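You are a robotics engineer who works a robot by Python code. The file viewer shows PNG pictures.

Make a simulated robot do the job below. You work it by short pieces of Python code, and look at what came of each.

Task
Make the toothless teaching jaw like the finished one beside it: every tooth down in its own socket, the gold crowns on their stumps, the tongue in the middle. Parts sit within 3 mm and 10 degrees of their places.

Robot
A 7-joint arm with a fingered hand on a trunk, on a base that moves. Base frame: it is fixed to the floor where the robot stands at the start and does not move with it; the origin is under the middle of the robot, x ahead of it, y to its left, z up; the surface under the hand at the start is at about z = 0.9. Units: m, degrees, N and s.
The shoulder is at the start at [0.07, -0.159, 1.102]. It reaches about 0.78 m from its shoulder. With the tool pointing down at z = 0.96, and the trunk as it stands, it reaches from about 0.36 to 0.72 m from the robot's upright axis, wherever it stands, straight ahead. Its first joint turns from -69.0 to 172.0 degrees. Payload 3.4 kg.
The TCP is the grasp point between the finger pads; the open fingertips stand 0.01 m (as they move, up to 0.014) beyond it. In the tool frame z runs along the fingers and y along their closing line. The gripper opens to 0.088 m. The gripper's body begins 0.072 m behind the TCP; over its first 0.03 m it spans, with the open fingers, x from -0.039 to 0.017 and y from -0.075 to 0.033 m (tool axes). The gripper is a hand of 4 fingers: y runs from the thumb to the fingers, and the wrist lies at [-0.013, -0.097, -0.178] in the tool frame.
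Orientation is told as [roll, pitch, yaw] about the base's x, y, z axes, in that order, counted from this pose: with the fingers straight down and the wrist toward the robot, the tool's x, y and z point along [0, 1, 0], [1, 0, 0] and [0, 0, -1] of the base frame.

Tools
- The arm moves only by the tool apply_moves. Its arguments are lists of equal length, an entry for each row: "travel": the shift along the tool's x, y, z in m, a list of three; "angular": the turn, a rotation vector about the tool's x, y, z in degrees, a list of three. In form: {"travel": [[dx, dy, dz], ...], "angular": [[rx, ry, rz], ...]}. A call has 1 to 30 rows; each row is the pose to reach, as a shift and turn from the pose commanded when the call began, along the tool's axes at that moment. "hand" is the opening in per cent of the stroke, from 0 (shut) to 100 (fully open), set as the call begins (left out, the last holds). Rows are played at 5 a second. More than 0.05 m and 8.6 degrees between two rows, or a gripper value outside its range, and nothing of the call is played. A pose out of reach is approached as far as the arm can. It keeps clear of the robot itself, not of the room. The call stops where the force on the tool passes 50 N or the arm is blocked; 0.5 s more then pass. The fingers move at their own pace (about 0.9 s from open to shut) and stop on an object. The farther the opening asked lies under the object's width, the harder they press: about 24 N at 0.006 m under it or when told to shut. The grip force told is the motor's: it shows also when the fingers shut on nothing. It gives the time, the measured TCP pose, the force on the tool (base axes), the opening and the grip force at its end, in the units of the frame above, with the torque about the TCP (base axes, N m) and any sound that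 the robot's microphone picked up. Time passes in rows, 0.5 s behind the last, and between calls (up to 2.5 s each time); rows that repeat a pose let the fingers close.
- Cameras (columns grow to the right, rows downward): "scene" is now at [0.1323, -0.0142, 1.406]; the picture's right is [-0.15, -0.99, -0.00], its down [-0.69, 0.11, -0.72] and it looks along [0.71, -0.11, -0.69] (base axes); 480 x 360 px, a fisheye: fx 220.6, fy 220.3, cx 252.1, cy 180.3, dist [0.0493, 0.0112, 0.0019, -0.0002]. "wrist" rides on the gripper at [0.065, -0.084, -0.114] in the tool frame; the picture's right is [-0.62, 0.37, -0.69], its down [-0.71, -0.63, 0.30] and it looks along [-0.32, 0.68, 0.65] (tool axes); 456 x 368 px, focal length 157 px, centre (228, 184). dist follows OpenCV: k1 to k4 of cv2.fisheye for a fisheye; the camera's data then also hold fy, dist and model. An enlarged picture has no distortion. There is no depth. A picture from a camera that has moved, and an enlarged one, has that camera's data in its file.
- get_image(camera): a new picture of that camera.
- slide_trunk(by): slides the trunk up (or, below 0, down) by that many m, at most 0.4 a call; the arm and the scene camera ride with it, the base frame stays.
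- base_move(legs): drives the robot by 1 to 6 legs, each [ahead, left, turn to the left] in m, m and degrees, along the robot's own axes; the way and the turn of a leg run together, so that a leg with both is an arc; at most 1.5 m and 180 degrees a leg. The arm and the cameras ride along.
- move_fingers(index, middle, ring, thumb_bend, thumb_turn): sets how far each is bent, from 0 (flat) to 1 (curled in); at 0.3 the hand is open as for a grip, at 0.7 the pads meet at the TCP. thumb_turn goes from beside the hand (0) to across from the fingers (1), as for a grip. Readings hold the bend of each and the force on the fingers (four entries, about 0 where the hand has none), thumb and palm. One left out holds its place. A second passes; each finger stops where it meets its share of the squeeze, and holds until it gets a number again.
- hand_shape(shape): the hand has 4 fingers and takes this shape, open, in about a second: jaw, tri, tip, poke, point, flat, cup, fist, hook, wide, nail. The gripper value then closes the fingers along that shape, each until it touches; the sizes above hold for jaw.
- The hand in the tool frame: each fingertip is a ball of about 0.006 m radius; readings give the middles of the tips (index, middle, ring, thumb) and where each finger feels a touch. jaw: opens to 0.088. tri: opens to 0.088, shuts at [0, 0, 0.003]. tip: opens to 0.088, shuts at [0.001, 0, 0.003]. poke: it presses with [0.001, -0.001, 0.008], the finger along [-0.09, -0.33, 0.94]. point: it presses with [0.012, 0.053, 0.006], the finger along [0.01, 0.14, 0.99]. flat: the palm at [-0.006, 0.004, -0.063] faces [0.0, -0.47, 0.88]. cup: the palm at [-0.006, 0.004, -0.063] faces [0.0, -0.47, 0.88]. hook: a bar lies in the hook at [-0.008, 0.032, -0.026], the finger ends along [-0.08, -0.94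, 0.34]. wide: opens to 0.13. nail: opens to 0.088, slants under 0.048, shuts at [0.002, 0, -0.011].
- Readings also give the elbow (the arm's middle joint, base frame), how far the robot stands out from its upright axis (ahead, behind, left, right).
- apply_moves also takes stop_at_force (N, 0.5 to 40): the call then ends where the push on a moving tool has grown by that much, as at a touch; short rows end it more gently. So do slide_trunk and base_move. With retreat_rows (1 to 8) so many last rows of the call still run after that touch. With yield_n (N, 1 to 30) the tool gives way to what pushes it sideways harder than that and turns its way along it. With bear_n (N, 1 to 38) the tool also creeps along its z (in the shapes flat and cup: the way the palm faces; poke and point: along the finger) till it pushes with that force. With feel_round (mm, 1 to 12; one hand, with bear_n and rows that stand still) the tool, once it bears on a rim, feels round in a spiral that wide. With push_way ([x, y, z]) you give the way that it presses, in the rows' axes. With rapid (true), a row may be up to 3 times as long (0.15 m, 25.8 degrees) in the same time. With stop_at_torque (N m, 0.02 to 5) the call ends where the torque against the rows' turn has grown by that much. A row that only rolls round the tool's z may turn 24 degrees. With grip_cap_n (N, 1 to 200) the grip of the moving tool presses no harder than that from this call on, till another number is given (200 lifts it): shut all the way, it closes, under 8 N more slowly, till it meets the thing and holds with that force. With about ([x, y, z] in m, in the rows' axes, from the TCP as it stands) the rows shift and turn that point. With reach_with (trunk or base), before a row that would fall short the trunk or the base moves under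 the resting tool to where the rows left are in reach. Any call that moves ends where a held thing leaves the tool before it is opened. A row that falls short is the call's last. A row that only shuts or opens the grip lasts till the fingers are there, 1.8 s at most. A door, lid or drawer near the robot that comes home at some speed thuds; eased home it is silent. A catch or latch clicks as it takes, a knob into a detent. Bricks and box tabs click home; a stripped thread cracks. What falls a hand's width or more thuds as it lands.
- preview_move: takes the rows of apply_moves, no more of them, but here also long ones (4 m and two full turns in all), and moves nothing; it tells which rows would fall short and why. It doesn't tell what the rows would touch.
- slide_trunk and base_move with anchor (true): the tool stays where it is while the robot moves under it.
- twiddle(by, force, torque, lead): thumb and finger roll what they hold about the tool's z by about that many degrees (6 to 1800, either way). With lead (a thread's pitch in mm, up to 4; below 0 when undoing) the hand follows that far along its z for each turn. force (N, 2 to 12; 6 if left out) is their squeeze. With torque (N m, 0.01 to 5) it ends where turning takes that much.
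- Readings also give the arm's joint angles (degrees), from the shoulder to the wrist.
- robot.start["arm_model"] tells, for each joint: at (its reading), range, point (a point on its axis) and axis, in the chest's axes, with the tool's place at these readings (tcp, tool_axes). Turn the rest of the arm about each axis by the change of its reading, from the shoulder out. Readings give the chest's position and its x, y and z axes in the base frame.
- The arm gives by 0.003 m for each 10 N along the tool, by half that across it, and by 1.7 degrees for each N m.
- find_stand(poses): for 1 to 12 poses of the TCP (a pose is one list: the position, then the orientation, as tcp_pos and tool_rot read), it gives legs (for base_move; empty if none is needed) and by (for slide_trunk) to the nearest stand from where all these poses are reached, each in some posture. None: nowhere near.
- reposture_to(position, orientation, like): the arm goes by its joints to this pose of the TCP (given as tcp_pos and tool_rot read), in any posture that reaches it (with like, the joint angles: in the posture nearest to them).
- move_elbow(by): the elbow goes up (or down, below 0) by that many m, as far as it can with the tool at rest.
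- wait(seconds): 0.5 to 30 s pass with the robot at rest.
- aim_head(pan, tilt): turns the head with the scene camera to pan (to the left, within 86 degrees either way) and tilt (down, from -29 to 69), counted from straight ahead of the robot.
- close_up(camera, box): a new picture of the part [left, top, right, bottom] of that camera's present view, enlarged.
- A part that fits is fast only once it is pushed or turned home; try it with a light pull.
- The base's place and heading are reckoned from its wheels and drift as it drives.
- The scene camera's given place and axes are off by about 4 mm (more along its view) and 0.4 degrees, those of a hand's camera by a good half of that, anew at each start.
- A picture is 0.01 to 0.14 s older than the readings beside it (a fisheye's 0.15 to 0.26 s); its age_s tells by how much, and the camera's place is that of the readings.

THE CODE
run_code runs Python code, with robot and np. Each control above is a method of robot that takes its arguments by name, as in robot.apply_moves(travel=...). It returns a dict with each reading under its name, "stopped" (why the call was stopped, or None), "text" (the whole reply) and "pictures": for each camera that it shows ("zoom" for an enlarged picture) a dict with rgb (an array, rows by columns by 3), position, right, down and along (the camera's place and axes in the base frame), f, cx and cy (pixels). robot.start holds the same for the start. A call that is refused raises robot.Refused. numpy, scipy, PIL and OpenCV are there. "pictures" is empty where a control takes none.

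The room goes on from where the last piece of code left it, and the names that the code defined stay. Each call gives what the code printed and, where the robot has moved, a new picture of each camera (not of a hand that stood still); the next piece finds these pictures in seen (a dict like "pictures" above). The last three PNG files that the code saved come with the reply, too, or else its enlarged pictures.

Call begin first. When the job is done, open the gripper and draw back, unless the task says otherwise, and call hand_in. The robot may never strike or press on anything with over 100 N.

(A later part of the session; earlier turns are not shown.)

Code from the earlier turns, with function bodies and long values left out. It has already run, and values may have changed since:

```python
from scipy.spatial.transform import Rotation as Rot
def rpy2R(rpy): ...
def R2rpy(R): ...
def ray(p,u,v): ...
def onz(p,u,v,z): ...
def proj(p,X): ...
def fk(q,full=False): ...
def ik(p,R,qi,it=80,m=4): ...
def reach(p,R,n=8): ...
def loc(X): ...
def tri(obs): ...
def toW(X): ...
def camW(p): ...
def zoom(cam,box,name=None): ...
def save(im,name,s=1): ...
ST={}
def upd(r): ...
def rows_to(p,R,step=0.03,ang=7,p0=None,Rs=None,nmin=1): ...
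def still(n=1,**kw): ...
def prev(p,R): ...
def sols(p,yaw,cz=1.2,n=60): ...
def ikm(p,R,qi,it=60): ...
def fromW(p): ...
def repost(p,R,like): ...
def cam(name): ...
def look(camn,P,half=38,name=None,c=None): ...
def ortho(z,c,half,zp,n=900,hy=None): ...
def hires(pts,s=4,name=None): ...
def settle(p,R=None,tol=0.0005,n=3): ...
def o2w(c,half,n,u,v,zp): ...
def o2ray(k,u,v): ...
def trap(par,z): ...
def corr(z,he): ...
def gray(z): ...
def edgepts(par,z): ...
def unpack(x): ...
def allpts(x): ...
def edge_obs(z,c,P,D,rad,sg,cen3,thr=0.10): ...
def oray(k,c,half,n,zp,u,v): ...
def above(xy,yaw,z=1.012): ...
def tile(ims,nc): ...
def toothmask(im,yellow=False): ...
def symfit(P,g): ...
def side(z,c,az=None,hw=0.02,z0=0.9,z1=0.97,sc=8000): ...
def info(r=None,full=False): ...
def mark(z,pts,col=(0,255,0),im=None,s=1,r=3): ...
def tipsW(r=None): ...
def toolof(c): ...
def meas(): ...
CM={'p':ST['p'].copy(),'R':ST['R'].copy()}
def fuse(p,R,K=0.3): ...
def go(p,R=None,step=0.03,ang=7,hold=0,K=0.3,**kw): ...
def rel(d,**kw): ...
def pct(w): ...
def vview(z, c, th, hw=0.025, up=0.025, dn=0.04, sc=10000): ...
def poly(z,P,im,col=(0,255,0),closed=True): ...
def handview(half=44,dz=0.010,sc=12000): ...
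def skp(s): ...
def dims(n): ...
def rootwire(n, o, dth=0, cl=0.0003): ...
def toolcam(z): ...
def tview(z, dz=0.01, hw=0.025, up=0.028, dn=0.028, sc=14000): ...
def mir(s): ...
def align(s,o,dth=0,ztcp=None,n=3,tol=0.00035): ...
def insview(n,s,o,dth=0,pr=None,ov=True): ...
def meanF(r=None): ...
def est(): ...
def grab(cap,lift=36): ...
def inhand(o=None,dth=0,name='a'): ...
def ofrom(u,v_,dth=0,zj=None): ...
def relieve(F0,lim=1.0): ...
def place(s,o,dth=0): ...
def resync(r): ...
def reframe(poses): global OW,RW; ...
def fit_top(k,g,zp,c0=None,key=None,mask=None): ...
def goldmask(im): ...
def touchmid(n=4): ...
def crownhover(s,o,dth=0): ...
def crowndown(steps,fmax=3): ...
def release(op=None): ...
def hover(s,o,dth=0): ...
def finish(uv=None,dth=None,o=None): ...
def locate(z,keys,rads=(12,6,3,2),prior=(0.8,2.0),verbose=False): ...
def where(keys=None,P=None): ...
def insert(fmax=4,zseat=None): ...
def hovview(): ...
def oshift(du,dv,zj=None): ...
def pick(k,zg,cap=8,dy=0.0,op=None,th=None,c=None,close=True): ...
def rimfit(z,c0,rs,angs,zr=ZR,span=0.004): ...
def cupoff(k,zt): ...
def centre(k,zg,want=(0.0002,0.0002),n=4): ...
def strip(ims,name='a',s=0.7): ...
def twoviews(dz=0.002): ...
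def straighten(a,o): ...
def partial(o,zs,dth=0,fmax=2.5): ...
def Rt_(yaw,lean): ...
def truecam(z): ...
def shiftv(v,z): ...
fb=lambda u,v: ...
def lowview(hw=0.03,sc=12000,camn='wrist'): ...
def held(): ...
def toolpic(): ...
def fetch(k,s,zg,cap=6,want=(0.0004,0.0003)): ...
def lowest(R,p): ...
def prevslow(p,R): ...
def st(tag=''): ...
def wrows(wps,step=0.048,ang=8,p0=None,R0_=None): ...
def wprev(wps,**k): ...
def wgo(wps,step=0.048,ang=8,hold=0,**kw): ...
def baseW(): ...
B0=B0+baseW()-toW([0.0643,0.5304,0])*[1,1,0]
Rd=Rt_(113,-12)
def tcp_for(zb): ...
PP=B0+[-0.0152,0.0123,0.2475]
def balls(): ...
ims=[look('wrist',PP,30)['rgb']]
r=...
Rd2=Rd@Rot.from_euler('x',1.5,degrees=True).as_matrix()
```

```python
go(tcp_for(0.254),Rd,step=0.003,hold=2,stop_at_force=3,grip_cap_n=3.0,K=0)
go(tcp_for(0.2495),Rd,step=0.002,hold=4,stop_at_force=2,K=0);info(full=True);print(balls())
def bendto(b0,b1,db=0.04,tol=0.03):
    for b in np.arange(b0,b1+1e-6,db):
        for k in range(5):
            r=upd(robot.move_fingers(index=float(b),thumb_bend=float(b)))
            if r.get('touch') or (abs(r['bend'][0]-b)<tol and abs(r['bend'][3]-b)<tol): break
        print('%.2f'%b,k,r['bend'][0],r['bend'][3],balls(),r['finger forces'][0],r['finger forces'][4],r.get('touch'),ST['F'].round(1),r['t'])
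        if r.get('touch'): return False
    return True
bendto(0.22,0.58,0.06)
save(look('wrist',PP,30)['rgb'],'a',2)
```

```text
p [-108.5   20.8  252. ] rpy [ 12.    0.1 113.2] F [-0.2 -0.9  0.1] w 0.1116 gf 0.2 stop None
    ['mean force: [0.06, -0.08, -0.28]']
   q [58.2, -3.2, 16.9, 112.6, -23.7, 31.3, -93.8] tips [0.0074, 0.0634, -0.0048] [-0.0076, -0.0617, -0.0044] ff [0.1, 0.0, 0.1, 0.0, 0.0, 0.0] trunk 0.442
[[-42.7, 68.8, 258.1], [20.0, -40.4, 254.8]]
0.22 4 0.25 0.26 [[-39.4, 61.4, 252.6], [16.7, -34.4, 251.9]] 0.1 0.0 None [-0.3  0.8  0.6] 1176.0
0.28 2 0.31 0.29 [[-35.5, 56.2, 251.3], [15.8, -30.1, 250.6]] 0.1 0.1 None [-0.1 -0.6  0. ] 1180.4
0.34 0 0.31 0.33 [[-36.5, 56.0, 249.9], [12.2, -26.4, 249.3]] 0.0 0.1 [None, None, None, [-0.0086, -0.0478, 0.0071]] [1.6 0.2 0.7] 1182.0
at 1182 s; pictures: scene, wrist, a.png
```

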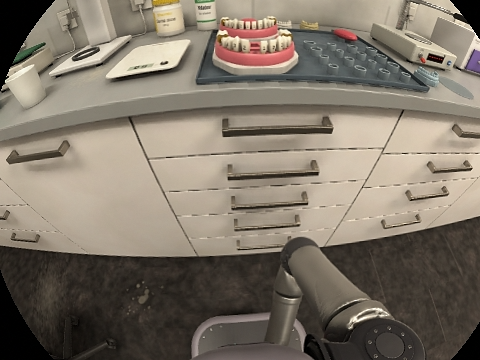

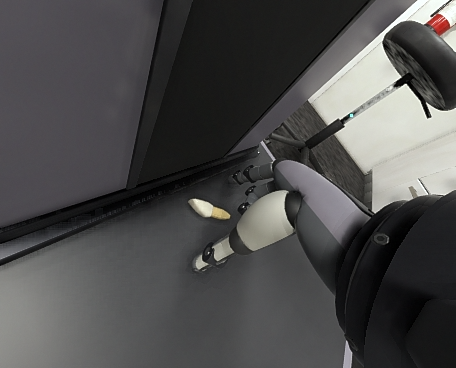

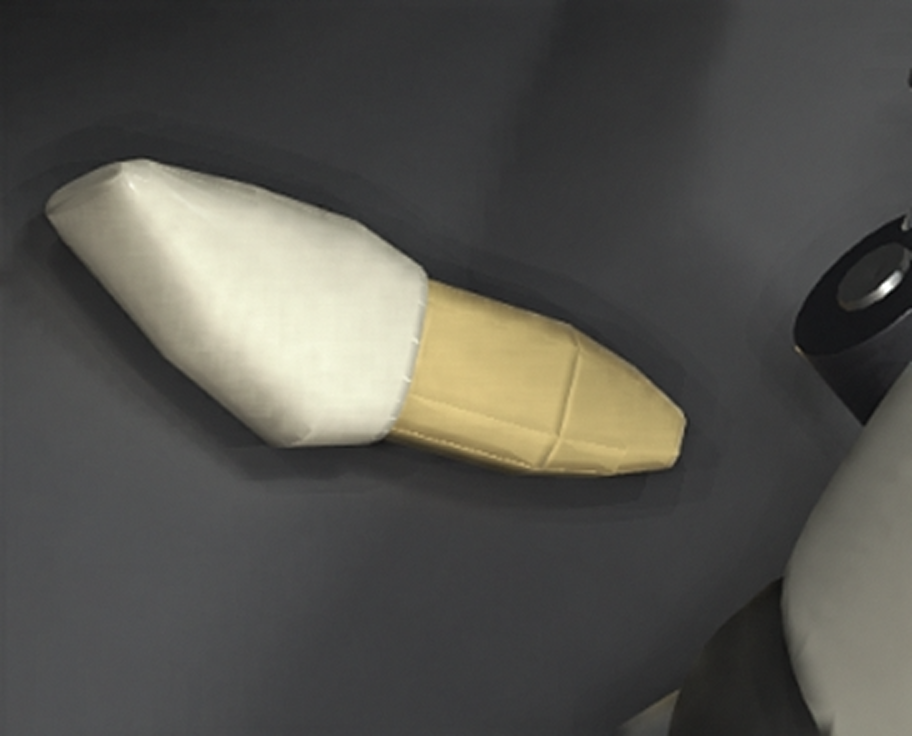

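```python
def bendto(b0,b1,db=0.04,tol=0.025,fmax=2.0):
    for b in np.arange(b0,b1+1e-6,db):
        for k in range(4):
            r=upd(robot.move_fingers(index=float(b),thumb_bend=float(b)))
            if max(r['finger forces'])>fmax or (abs(r['bend'][0]-b)<tol and abs(r['bend'][3]-b)<tol): break
        print('%.2f'%b,k,r['bend'][0],r['bend'][3],balls(),r['finger forces'][0],r['finger forces'][4],r.get('touch'),ST['F'].round(1),r['t'])
        if max(r['finger forces'])>fmax: return False
    return True
bendto(0.38,0.62,0.04)
save(look('wrist',PP,30)['rgb'],'a',2)
```

```text
0.38 3 0.29 0.39 [[-36.1, 58.7, 252.6], [10.4, -25.1, 251.0]] 0.1 0.1 [None, None, None, [-0.0105, -0.0472, 0.0069]] [ 0.1 -0.4  1.7] 1186.2
0.42 3 0.42 0.39 [[-31.7, 45.7, 252.7], [7.5, -22.3, 252.7]] 0.0 0.1 [None, None, None, [-0.0108, -0.0439, 0.0083]] [ 2.1 -0.7  3. ] 1192.1
0.46 3 0.46 0.4 [[-29.7, 41.8, 253.1], [8.1, -21.0, 252.7]] 0.0 0.1 [None, None, None, [-0.0096, -0.0446, 0.0073]] [ 0.5 -1.1  4.8] 1196.5
0.50 3 0.5 0.4 [[-28.6, 37.2, 253.3], [8.1, -21.9, 252.3]] 0.0 0.1 [None, None, None, [-0.0099, -0.0436, 0.0081]] [ 2.7 -1.2  5.1] 1200.7
0.54 3 0.54 0.39 [[-26.7, 33.0, 253.5], [6.4, -20.4, 253.2]] 0.0 0.1 [None, None, None, [-0.0096, -0.0427, 0.0074]] [ 1.9 -0.5  5.6] 1204.3
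0.58 3 0.57 0.4 [[-25.4, 28.8, 253.7], [6.4, -20.4, 253.2]] 0.0 0.0 [None, None, None, [-0.0093, -0.0434, 0.0089]] [ 1.5 -0.8  4.3] 1208.0
0.62 3 0.62 0.35 [[-22.6, 25.6, 251.5], [7.4, -20.5, 250.2]] 0.0 0.0 [None, None, None, [-0.0104, -0.0431, 0.0083]] [ 1.5 -0.9  6.1] 1212.2
at 1212 s; pictures: scene, wrist, a.png
```

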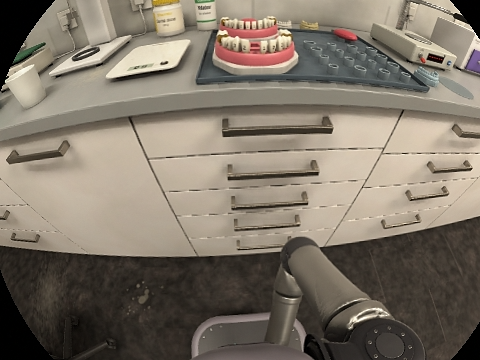

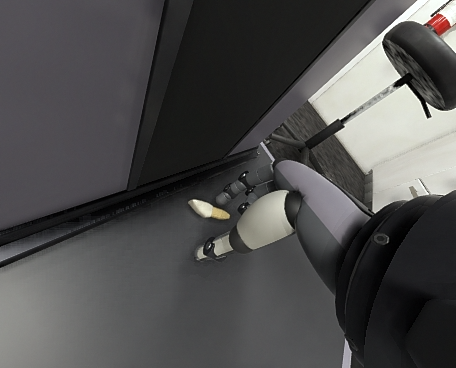

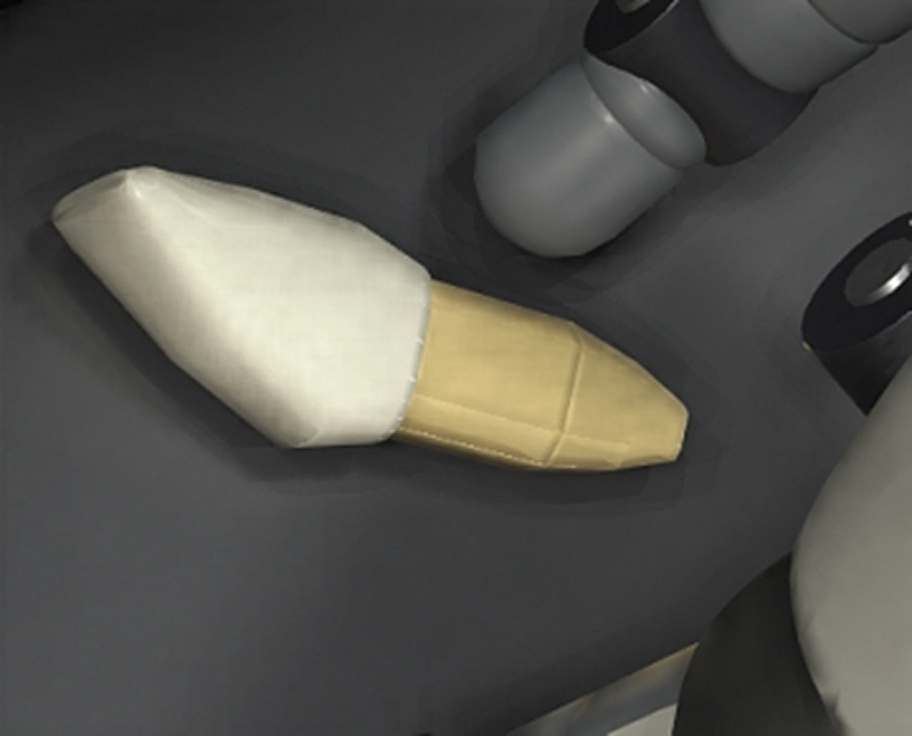

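```python
go(tcp_for(0.258),Rd,step=0.003,hold=1,grip_cap_n=30,K=0);info()
for i in range(2): r=upd(robot.move_fingers(index=0.15,thumb_bend=0.1))
Rd2=Rd@Rot.from_euler('x',2.0,degrees=True).as_matrix()
go(tcp_for(0.254),Rd2,step=0.003,hold=2,stop_at_force=3,grip_cap_n=3.0,K=0)
go(tcp_for(0.2505),Rd2,step=0.002,hold=4,stop_at_force=2,K=0);info(full=True);print(balls())
def bendto(bs,tol=0.025,fmax=3.0,n=3):
    for bi,bt in bs:
        for k in range(n):
            r=upd(robot.move_fingers(index=float(bi),thumb_bend=float(bt)))
            if ST['F'][2]>fmax or (abs(r['bend'][0]-bi)<tol and abs(r['bend'][3]-bt)<tol): break
        print('%.2f'%bi,k,r['bend'][0],r['bend'][3],balls(),r['finger forces'][0],r['finger forces'][4],r.get('touch'),ST['F'].round(1),r['t'])
        if ST['F'][2]>fmax: return False
    return True
bendto([(b,b) for b in np.arange(0.26,0.63,0.04)])
save(look('wrist',PP,30)['rgb'],'a',2)
```

```text
p [-107.8   21.6  260.8] rpy [ 12.1  -0.2 113.3] F [ 0.6 -0.1  0.7] w 0.0158 gf 0.1 stop None
p [-109.2   21.8  252.9] rpy [ 12.2   1.8 113.8] F [ 0.   0.2 -0.5] w 0.1148 gf 0.0 stop None
    ['mean force: [-0.06, -0.04, -0.14]']
   q [58.9, -5.9, 16.4, 112.9, -20.3, 32.3, -93.8] tips [0.0071, 0.0677, -0.007] [-0.0078, -0.0616, -0.0056] ff [0.0, 0.0, 0.1, 0.0, 0.1, 0.0] trunk 0.442
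[[-45.1, 74.0, 259.1], [20.2, -38.7, 258.7]]
0.26 1 0.25 0.27 [[-40.2, 62.2, 251.6], [13.9, -30.7, 252.9]] 0.0 0.1 None [-0.5 -0.  -0.5] 1220.5
0.30 2 0.3 0.34 [[-37.6, 57.2, 251.4], [13.5, -27.2, 251.7]] 0.0 0.0 None [-0.2  0.7  0.7] 1225.0
0.34 2 0.3 0.35 [[-37.7, 57.2, 251.4], [9.4, -26.4, 250.4]] 0.0 0.0 None [ 0.1 -0.3 -0.7] 1227.7
0.38 2 0.3 0.39 [[-38.2, 56.5, 250.6], [7.1, -22.0, 251.4]] 0.0 0.1 None [-0.2 -1.   0.3] 1230.5
0.42 2 0.3 0.43 [[-38.2, 56.5, 250.7], [5.4, -18.5, 252.0]] 0.0 0.1 [None, None, None, [-0.0089, -0.0409, 0.0076]] [0.3 0.3 0.6] 1233.2
0.46 2 0.3 0.42 [[-37.7, 55.4, 251.4], [3.4, -17.7, 250.9]] 0.0 0.0 [None, None, None, [-0.0087, -0.0373, 0.0089]] [0.8 0.4 2.3] 1236.0
0.50 2 0.33 0.42 [[-36.2, 51.5, 250.5], [4.2, -16.9, 252.2]] 0.1 0.0 [[0.0046, 0.0446, 0.0092], None, None, [-0.0079, -0.0361, 0.0086]] [ 0.6 -1.   2.8] 1239.1
0.54 0 0.35 0.41 [[-35.5, 49.1, 249.2], [3.1, -16.6, 251.8]] 0.0 0.0 [[0.0053, 0.0423, 0.009], None, None, [-0.0083, -0.0359, 0.0084]] [ 0.6 -1.7  4.2] 1240.4
at 1240 s; pictures: scene, wrist, a.png
```

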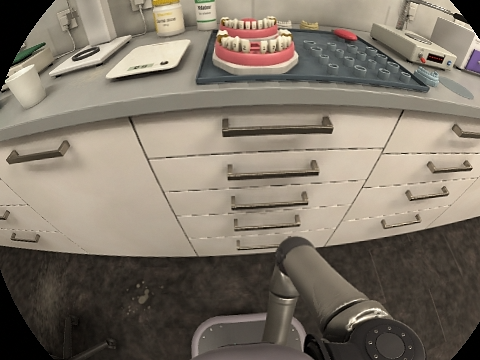

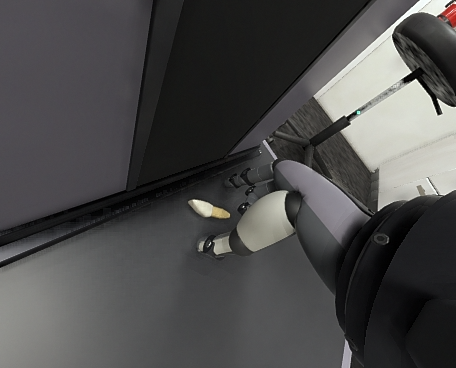

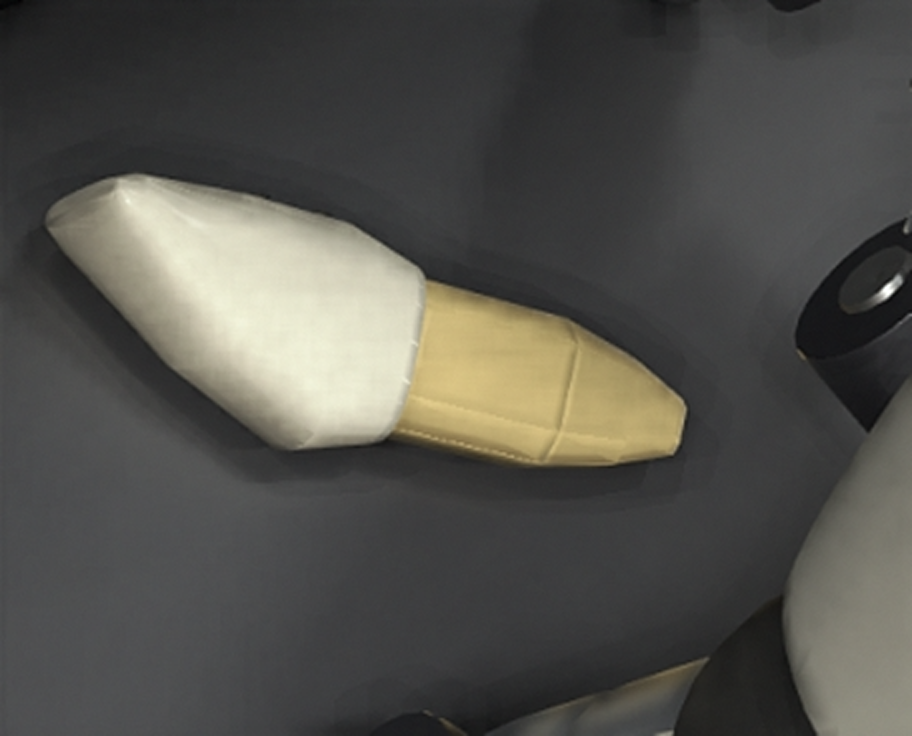

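```python
r=upd(robot.move_fingers(index=0.2,thumb_bend=0.25));print(r['bend'],ST['F'].round(1),r.get('touch'))
r=still(2,grip_cap_n=30);info(full=True);print(balls())
r=upd(robot.move_fingers(index=0.3,thumb_bend=0.3));print(r['bend'],ST['F'].round(1),r.get('touch'),balls())
r=still(3);info(full=True);print(balls())
```

```text
[0.35, 0.93, 0.95, 0.33, 1.0] [-0.2 -1.1  1.3] [[0.0036, 0.0428, 0.0089], None, None, None]
p [-109.9   20.5  253.7] rpy [ 12.1   1.7 113.7] F [-0.1 -0.6  0.3] w 0.0955 gf 0.1 stop None
    ['mean force: [0.09, -0.49, 0.44]']
   q [58.9, -5.9, 16.4, 112.9, -20.3, 32.3, -93.8] tips [0.0061, 0.0571, -0.0007] [-0.0071, -0.053, 0.0004] ff [0.0, 0.0, 0.0, 0.0, 0.1, 0.0] trunk 0.442
[[-41.7, 62.8, 254.0], [14.2, -33.0, 253.4]]
[0.3, 0.93, 0.95, 0.29, 0.96] [-0.1  0.6  0.4] None [[-37.3, 55.5, 251.7], [12.1, -29.7, 253.2]]
p [-109.9   20.5  253.7] rpy [ 12.1   1.7 113.7] F [0.6 0.8 0.2] w 0.0843 gf 0.0 stop None
    ['mean force: [-0.15, -0.21, -0.01]']
   q [58.9, -5.9, 16.4, 112.9, -20.3, 32.3, -93.8] tips [0.0045, 0.0488, 0.0016] [-0.0054, -0.0498, 0.0005] ff [0.0, 0.1, 0.1, 0.0, 0.0, 0.0] trunk 0.442
[[-37.3, 55.5, 251.6], [11.4, -30.8, 253.6]]
at 1245 s; pictures: scene, wrist
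```

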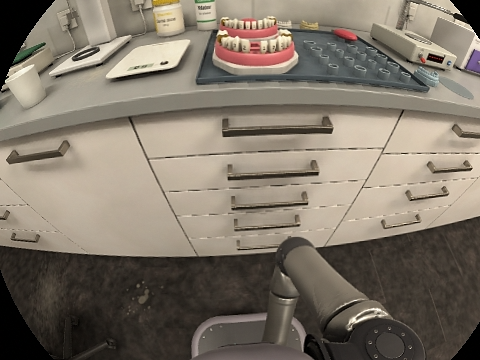

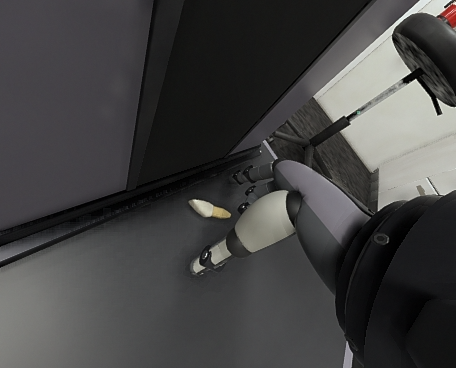

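```python
ok=bendto([(b,b) for b in (0.36,0.42,0.48,0.54,0.59,0.625)],n=1,fmax=3.5)
info(full=True)
save(look('wrist',PP,30)['rgb'],'a',2)
```

```text
0.36 0 0.35 0.35 [[-35.1, 49.9, 249.7], [9.1, -25.2, 250.5]] 0.0 0.0 [[0.0034, 0.0469, 0.009], None, None, None] [-1.   0.5  0.9] 1246.1
0.42 0 0.4 0.4 [[-34.1, 46.0, 250.3], [6.1, -21.1, 252.0]] 0.0 0.0 [[0.0028, 0.042, 0.0084], None, None, [-0.0089, -0.0409, 0.0089]] [-0.5  0.4  2.9] 1246.9
0.48 0 0.47 0.45 [[-31.5, 39.3, 250.5], [2.6, -15.4, 251.8]] 0.1 0.0 [[0.0024, 0.0341, 0.0087], None, None, [-0.0083, -0.0342, 0.0093]] [-0.4  0.1  3.5] 1247.9
0.54 0 0.52 0.51 [[-27.6, 33.7, 250.7], [-1.0, -10.1, 250.4]] 0.0 0.0 [[0.0018, 0.0266, 0.0086], None, None, [-0.0065, -0.0288, 0.0083]] [-0.4  0.1  3.6] 1248.8
p [-109.1   20.2  253.5] rpy [ 12.1   1.6 113.7] F [-0.4  0.1  3.6] w 0.0367 gf 0.1 stop None
    ['mean force: [0.21, 0.64, 3.95]', 'touch: [[0.0018, 0.0266, 0.0086], -, -, [-0.0065, -0.0288, 0.0083]]']
   q [59.0, -5.7, 16.4, 113.3, -20.5, 32.4, -93.8] tips [0.0047, 0.0256, 0.0031] [-0.0023, -0.0252, 0.0034] ff [0.0, 0.0, 0.0, 0.0, 0.0, 0.0] trunk 0.442
at 1249 s; pictures: scene, wrist, a.png
```

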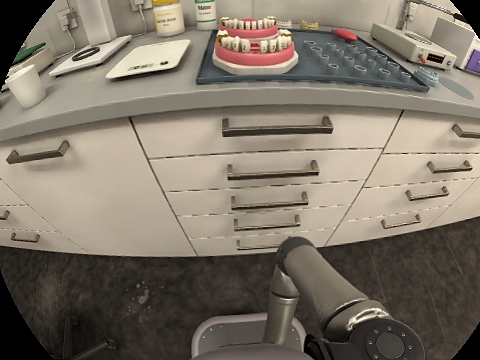

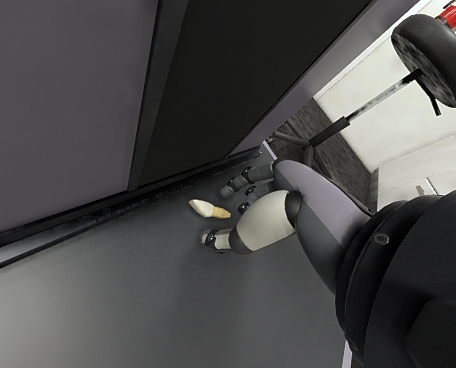

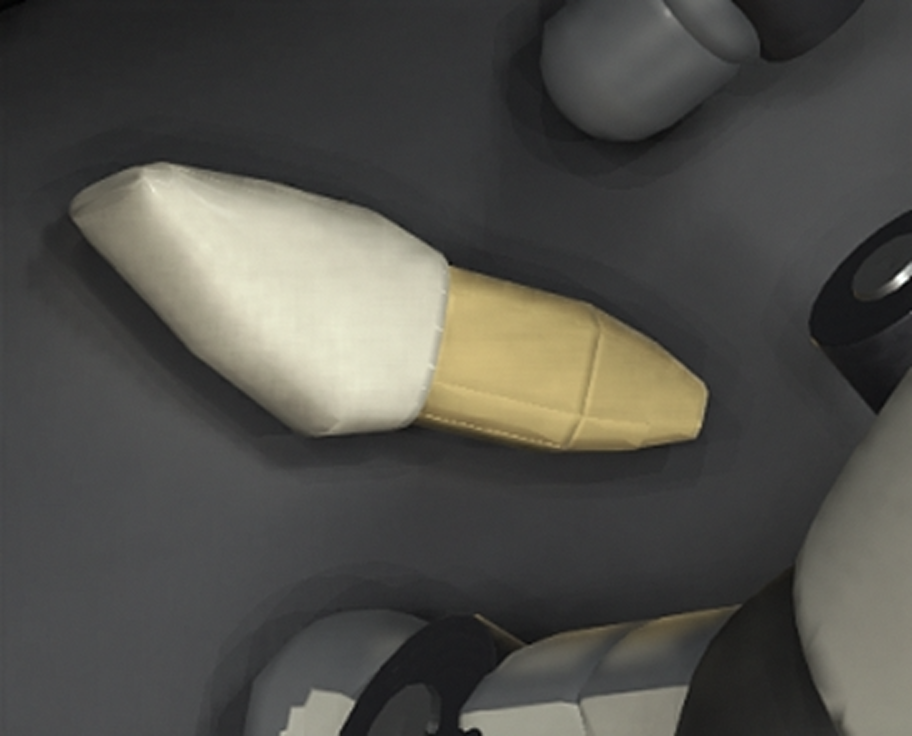

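```python
ok=bendto([(b,b) for b in (0.59,0.62,0.645)],n=1,fmax=5)
info(full=True)
save(look('wrist',PP,30)['rgb'],'a',2)
```

```text
0.59 0 0.59 0.58 [[-25.1, 26.1, 251.0], [-4.7, -7.2, 250.8]] 0.1 0.0 [[0.0016, 0.0194, 0.0102], None, None, [-0.0058, -0.0232, 0.0099]] [ 1.2 -0.6  4.3] 1249.7
0.62 0 0.63 0.61 [[-22.6, 22.9, 252.5], [-4.4, -5.1, 252.0]] 0.0 0.0 [[0.0026, 0.015, 0.0109], None, None, [-0.0055, -0.0199, 0.0101]] [1.1 0.2 4.4] 1250.7
0.65 0 0.64 0.63 [[-21.9, 20.4, 252.5], [-5.2, -4.3, 252.3]] 0.1 0.1 [None, None, None, [-0.005, -0.0176, 0.0107]] [ 1.4 -1.1  6.4] 1251.5
p [-108.1   19.7  255.1] rpy [ 12.1   1.9 113.7] F [ 1.4 -1.1  6.4] w 0.014 gf 0.1 stop None
    ['mean force: [0.44, -1.86, 5.65]', 'touch: [-, -, -, [-0.005, -0.0176, 0.0107]]']
   q [59.3, -6.0, 16.2, 113.5, -20.0, 32.7, -93.9] tips [0.0055, 0.0119, 0.0034] [0.0, -0.0174, 0.0035] ff [0.1, 0.1, 0.0, 0.0, 0.1, 0.0] trunk 0.442
at 1252 s; pictures: scene, wrist, a.png
```

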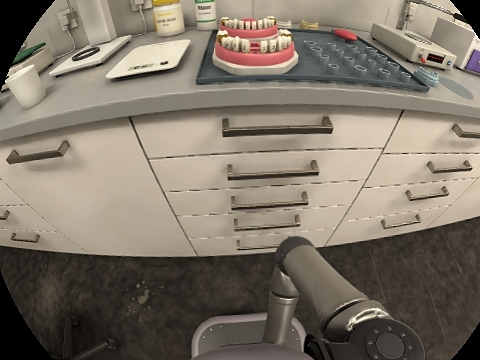

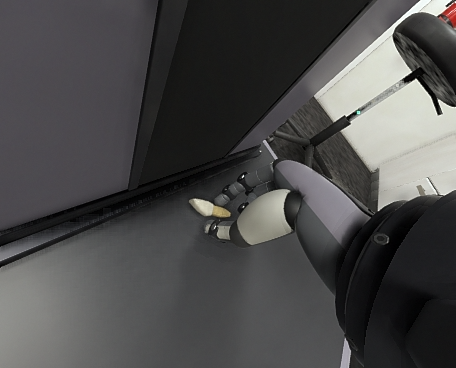

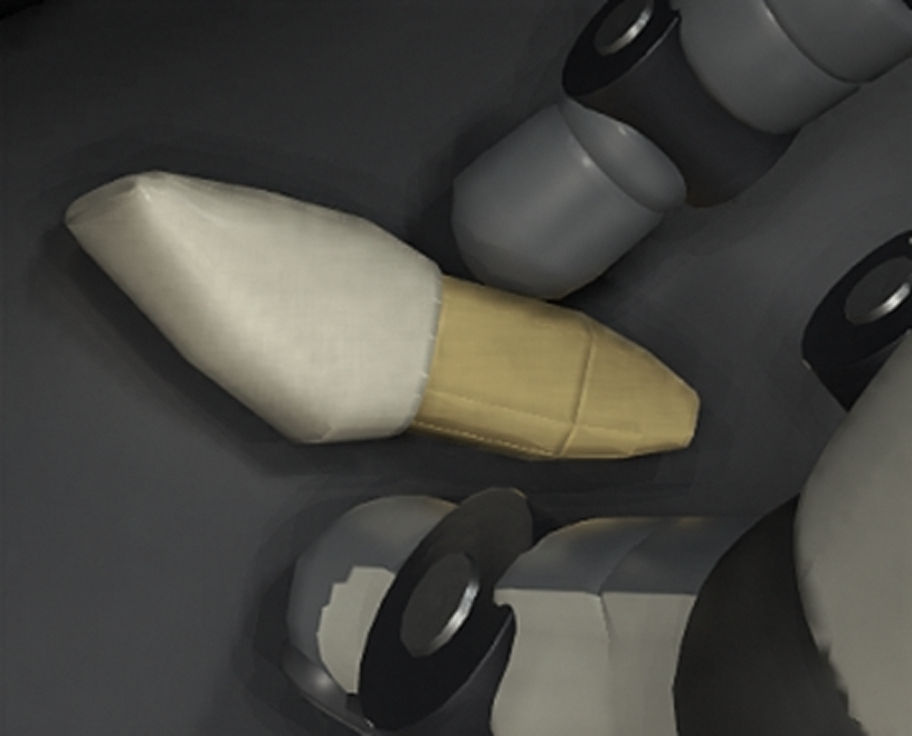

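```python
d=CM['R'].T@[0,0,0.0013]
r=upd(robot.apply_moves(travel=[d.tolist()]*4,angular=[[0,0,0]]*4));CM['p']=CM['p']+[0,0,0.0013]
info(full=True);print(balls())
save(look('wrist',PP,30)['rgb'],'a',2)
```

```text
p [-108.6   19.7  254.5] rpy [ 12.1   1.8 113.7] F [ 0.5 -0.4  1.2] w 0.0123 gf 0.1 stop None
    ['mean force: [-0.3, -0.97, 2.59]', 'touch: [-, -, -, [-0.0047, -0.016, 0.0095]]']
   q [59.3, -5.9, 16.3, 113.4, -20.2, 32.4, -93.8] tips [0.0055, 0.0119, 0.0034] [-0.0003, -0.0149, 0.0032] ff [0.0, 0.0, 0.0, 0.0, 0.0, 0.0] trunk 0.442
[[-22.4, 20.4, 252.0], [-6.4, -1.9, 251.8]]
at 1252 s; pictures: scene, wrist, a.png
```

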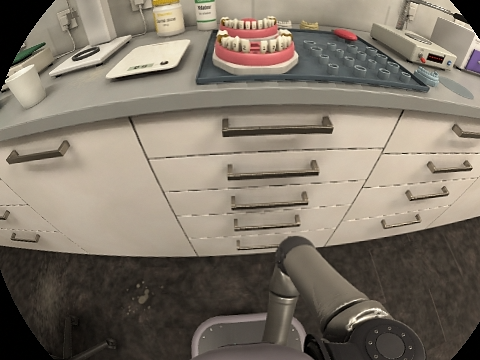

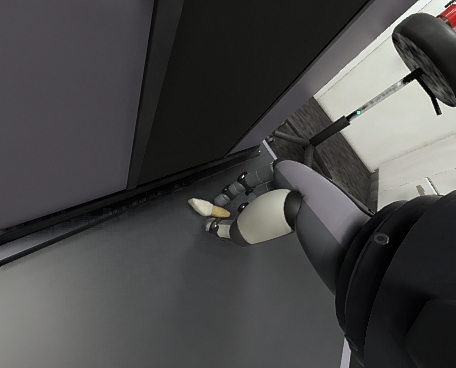

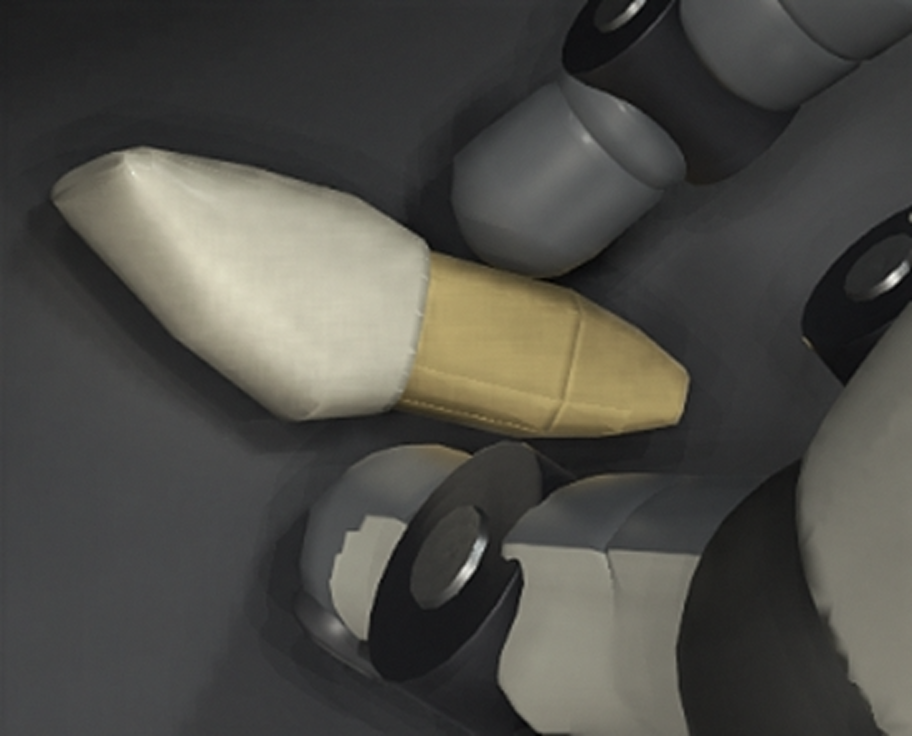

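```python
r=upd(robot.move_fingers(index=0.66,thumb_bend=0.66));print(r['bend'],r['finger forces'],r.get('touch'),ST['F'].round(1),r['grip_force'])
still(1,grip_cap_n=3.0)
for k in range(2):
    r=upd(robot.move_fingers(index=0.72,thumb_bend=0.72));print(r['bend'],r['finger forces'],r.get('touch'),ST['F'].round(1),r['grip_force'],r['grip_width'],r['fingertips'][0],r['fingertips'][3])
save(look('wrist',PP,30)['rgb'],'a',2)
```

```text
[0.66, 0.93, 0.95, 0.66, 1.0] [0.0, 0.0, 0.1, 0.0, 0.0, 0.0] [None, None, None, [-0.0048, -0.015, 0.0104]] [ 1.1 -0.8  1.1] 0.1
[0.66, 0.93, 0.95, 0.69, 1.0] [1.6, 0.0, 0.1, 0.0, 2.7, 0.1] [[0.0037, 0.005, 0.0035], None, None, [-0.0003, -0.0068, 0.0063]] [ 0.3 -0.9  1.2] 2.0 0.0044 [0.0063, 0.0084, 0.0037] [0.0, -0.0089, 0.0028]
[0.66, 0.93, 0.95, 0.67, 1.0] [1.9, 0.0, 0.1, 0.0, 2.1, 0.0] [[0.0036, 0.0051, 0.0033], None, None, [0.0009, -0.0039, 0.0038]] [-0.4 -0.5  0.3] 1.5 0.0038 [0.0063, 0.0084, 0.0037] [-0.001, -0.0092, 0.0022]
at 1256 s; pictures: scene, wrist, a.png
```

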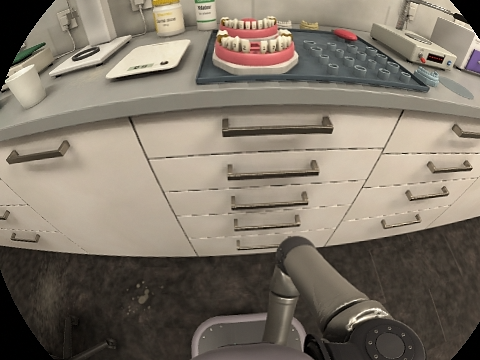

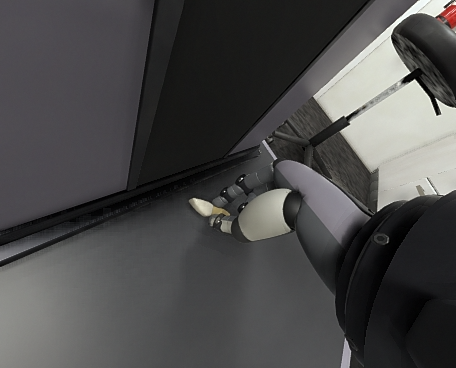

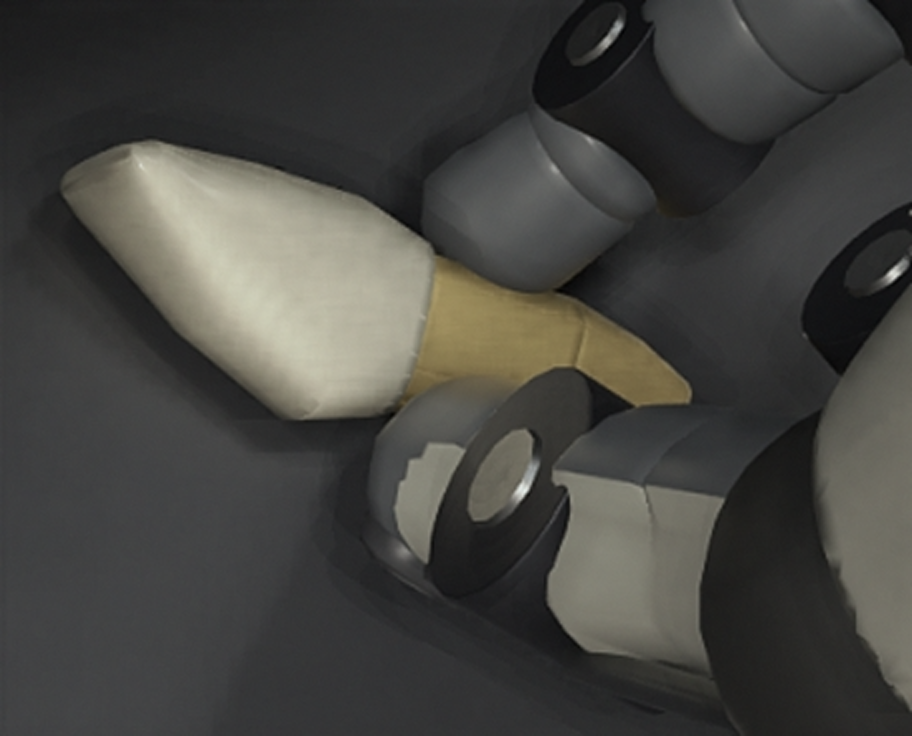

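```python
def tl(): 
    r=ST['r'];t=r.get('touch') or [None]*4
    print('t',r['t'],'w',r['grip_width'],'gf',r['grip_force'],'ff',r['finger forces'][0],r['finger forces'][4],'touch',t[0],t[3],'tips',r['fingertips'][0],r['fingertips'][3],r['stopped'])
def tp(): return look('wrist',ST['p']+ST['R']@[0.005,0,0.004],24)['rgb']
ims=[tp()]
go(CM['p']+[0,0,0.006],step=0.002,hold=1,K=0);tl();ims.append(tp())
for i in range(2):
    upd(robot.wait(seconds=4));tl();ims.append(tp())
save(np.hstack(ims),'a')
```

```text
t 1257.5 w 0.0 gf 0.0 ff 0.0 0.1 touch None None tips [0.0047, 0.0059, 0.0028] [-0.0014, -0.0058, 0.001] stopped in row 5: the held thing left the tool; the commanded pose is now the measured one
t 1261.6 w 0.0 gf 0.0 ff 0.0 0.1 touch None None tips [0.0047, 0.0059, 0.0028] [-0.0014, -0.0058, 0.001] None
t 1265.6 w 0.0 gf 0.1 ff 0.1 0.0 touch None None tips [0.0047, 0.0059, 0.0028] [-0.0014, -0.0058, 0.001] None
at 1266 s; pictures: scene, wrist, a.png
```

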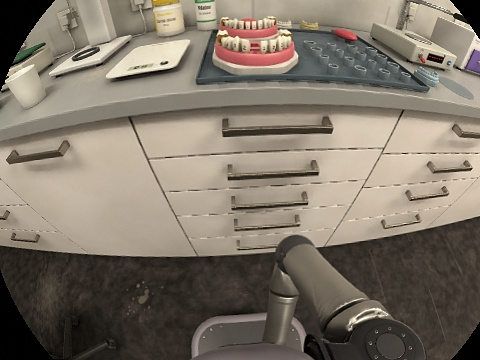

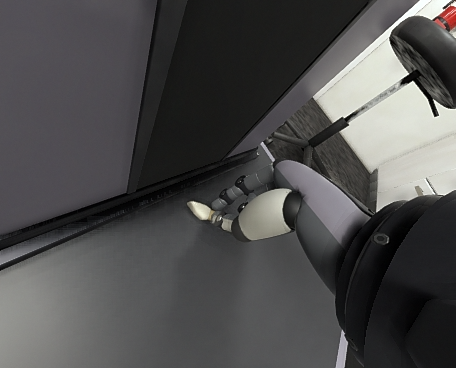

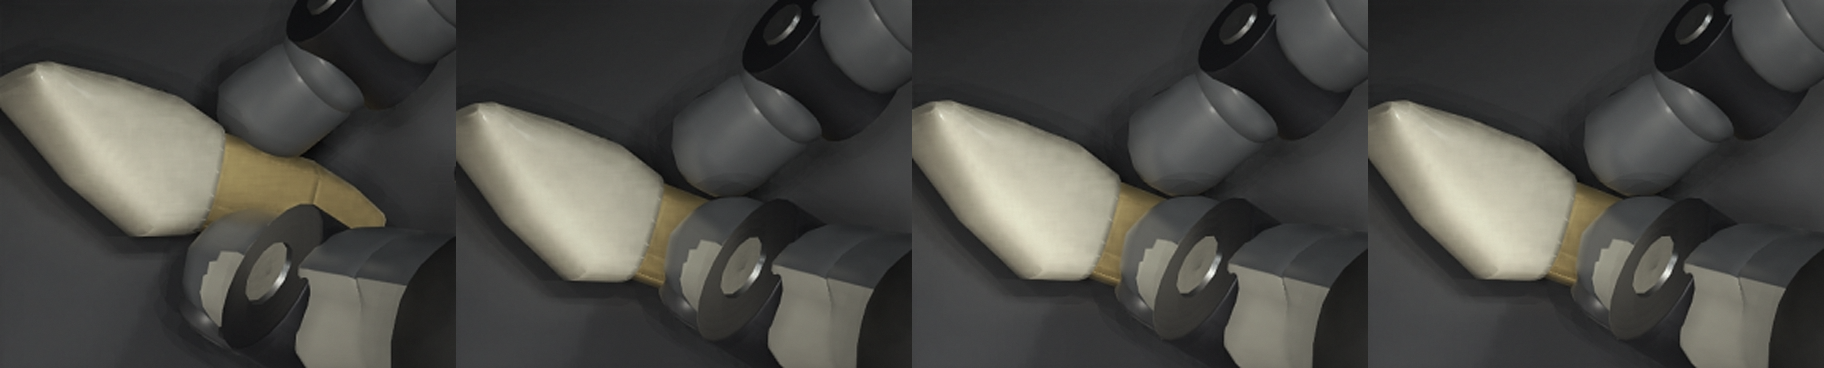

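```python
resync(ST['r'])
go(CM['p']+[0.004,0.003,0.025],Rd,step=0.006,hold=1,grip_cap_n=30)
r=upd(robot.hand_shape(shape='nail'));ims=[]
for w in (0.05,0.035,0.025,0.018,0.012,0.006,0.0):
    r=still(3,hand=pct(w));print(w,r['grip_width'],r['bend'],r['fingertips'][0],r['fingertips'][3])
    if w in (0.025,0.012,0.0): ims.append(look('wrist',ST['p']+ST['R']@[0,0,-0.008],34)['rgb'])
save(np.hstack(ims),'a',1.35)
r=still(3,hand=pct(0.02))
for zt in (0.256,0.253,0.25,0.247,0.244): print(zt,prevslow(np.r_[PP[:2],zt],Rd))
```

```text
0.05 0.0495 [0.54, 0.93, 0.95, 0.38, 1.0] [0.0, 0.0314, -0.0105] [-0.0005, -0.0309, -0.0098]
0.035 0.0348 [0.64, 0.93, 0.95, 0.43, 1.0] [0.0009, 0.0231, -0.0099] [0.002, -0.0241, -0.0124]
0.025 0.0244 [0.7, 0.93, 0.95, 0.5, 1.0] [0.001, 0.0182, -0.0099] [0.0021, -0.0187, -0.0119]
0.018 0.0181 [0.72, 0.93, 0.95, 0.5, 1.0] [0.0014, 0.015, -0.0112] [0.0022, -0.0153, -0.0121]
0.012 0.0107 [0.73, 0.93, 0.95, 0.5, 1.0] [0.0018, 0.0122, -0.0104] [0.0022, -0.0119, -0.0125]
0.006 0.0063 [0.74, 0.93, 0.95, 0.5, 1.0] [0.0031, 0.0093, -0.0113] [0.0019, -0.0087, -0.012]
0.0 0.0001 [0.76, 0.99, 0.99, 0.56, 1.0] [0.0041, 0.0028, -0.0104] [0.0015, -0.0038, -0.0128]
0.256 every row is in reach
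0.253 every row is in reach
0.25 every row is in reach
0.247 every row is in reach
0.244 every row is in reach
at 1279 s; pictures: scene, wrist, a.png
```

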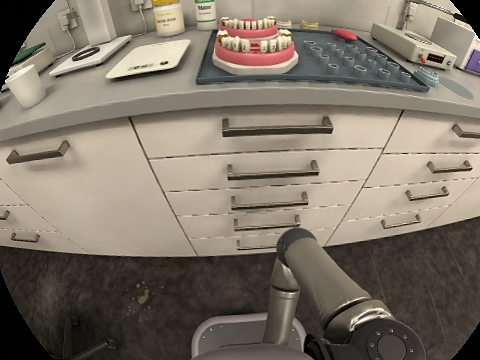

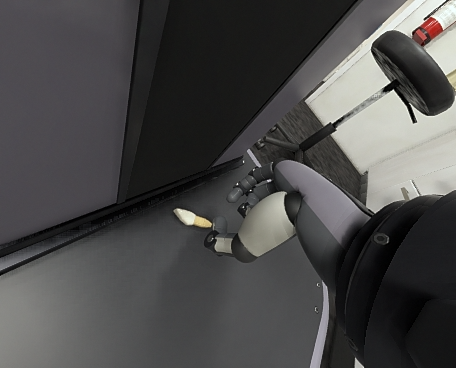

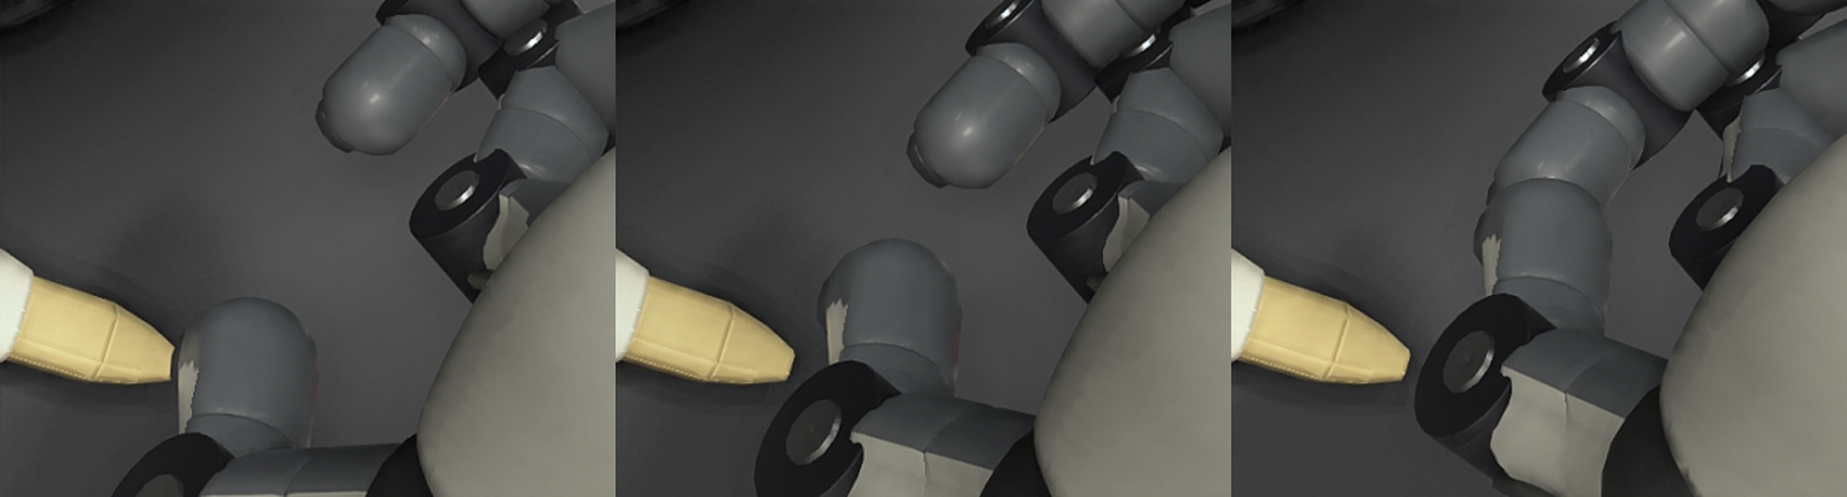

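```python
midN=np.array([0.0018,0,-0.0113])
def tcpN(P,zb,R): return np.r_[P[:2],zb]-R@midN
for yaw,lean in ((126,0),(126,-6),(122,-6),(118,-8),(113,-12)):
    R_=Rt_(yaw,lean);print(yaw,lean,[(zb,prevslow(tcpN(PP,zb,R_),R_)[:5]) for zb in (0.26,0.256,0.254,0.253,0.252)])
Q=B0+[0.035,0.035,0];Rn=Rt_(120,-5)
go(tcpN(Q,0.275,Rn),Rn,step=0.015,hold=1);go(tcpN(Q,0.257,Rn),Rn,step=0.004,hold=2,stop_at_force=2,K=0);print(balls());info()
r=still(12,bear_n=2.0);print(balls());info(full=True)
```

```text
126 0 [(0.26, 'every'), (0.256, 'every'), (0.254, 'every'), (0.253, 'every'), (0.252, 'would')]
126 -6 [(0.26, 'every'), (0.256, 'every'), (0.254, 'every'), (0.253, 'every'), (0.252, 'would')]
122 -6 [(0.26, 'every'), (0.256, 'every'), (0.254, 'every'), (0.253, 'every'), (0.252, 'would')]
118 -8 [(0.26, 'every'), (0.256, 'every'), (0.254, 'every'), (0.253, 'every'), (0.252, 'would')]
113 -12 [(0.26, 'every'), (0.256, 'every'), (0.254, 'every'), (0.253, 'every'), (0.252, 'would')]
[[25.7, 47.7, 255.7], [42.0, 20.0, 258.1]]
p [-61.2  42.9 245.7] rpy [  5.2  -0.2 119.9] F [ 0.2 -0.7  0.7] w 0.02 gf 0.1 stop None
    ['mean force: [0.27, -0.05, -0.22]']
[[25.8, 47.3, 254.9], [42.1, 19.6, 257.3]]
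p [-61.1  42.5 244.9] rpy [  5.2  -0.2 119.9] F [-0.1 -0.4  0. ] w 0.02 gf 0.1 stop None
    ['mean force: [0.11, 0.07, 0.02]', "out of reach, approached as far as the arm can: row 2 (row 2: the arm would meet the robot's body; short by 0.0 m and 0.0 degrees)"]
   q [63.6, -7.7, 17.5, 109.4, -25.5, 27.3, -94.4] tips [0.003, 0.0157, -0.0097] [0.0029, -0.0164, -0.0122] ff [0.0, 0.0, 0.0, 0.1, 0.0, 0.0] trunk 0.442
at 1283 s; pictures: scene, wrist
```

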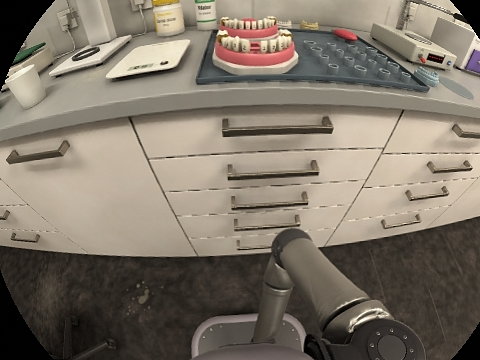

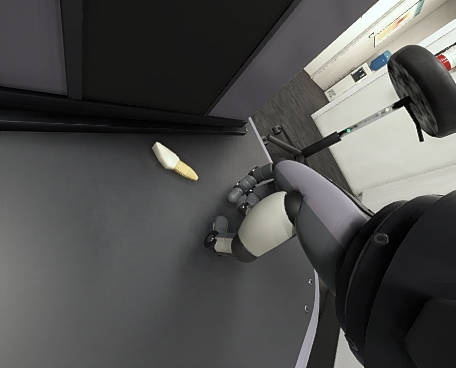

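```python
resync(ST['r']);go(CM['p']+[0.01,0,0.035],step=0.01,hold=1)
for kw in (dict(thumb_turn=0.85),dict(thumb_turn=0.7),dict(thumb_turn=0.5),dict(index=0.8),dict(index=0.86)):
    r=upd(robot.move_fingers(**kw));print(kw,r['bend'],r['fingertips'][0],r['fingertips'][3],r.get('touch'))
save(look('wrist',ST['p']+ST['R']@[0,0,-0.015],70)['rgb'],'a',2)
print([(zt,prevslow(np.r_[Q[:2],zt],Rn)[:5]) for zt in (0.244,0.242,0.24,0.238,0.236,0.234)])
```

```text
{'thumb_turn': 0.85} [0.71, 0.93, 0.95, 0.5, 0.87] [0.003, 0.0157, -0.0097] [0.0196, -0.0183, -0.0116] None
{'thumb_turn': 0.7} [0.71, 0.93, 0.95, 0.5, 0.72] [0.003, 0.0157, -0.0097] [0.033, -0.0165, -0.018] None
{'thumb_turn': 0.5} [0.71, 0.93, 0.95, 0.5, 0.53] [0.003, 0.0157, -0.0097] [0.0471, -0.0133, -0.0244] None
{'index': 0.8} [0.79, 0.93, 0.95, 0.5, 0.47] [0.0042, -0.0081, -0.0101] [0.0476, -0.0139, -0.026] None
{'index': 0.86} [0.86, 0.93, 0.95, 0.5, 0.47] [0.0041, -0.0137, -0.0249] [0.0476, -0.0139, -0.026] None
[(0.244, 'every'), (0.242, 'every'), (0.24, 'every'), (0.238, 'every'), (0.236, 'every'), (0.234, 'every')]
at 1289 s; pictures: scene, wrist, a.png
```

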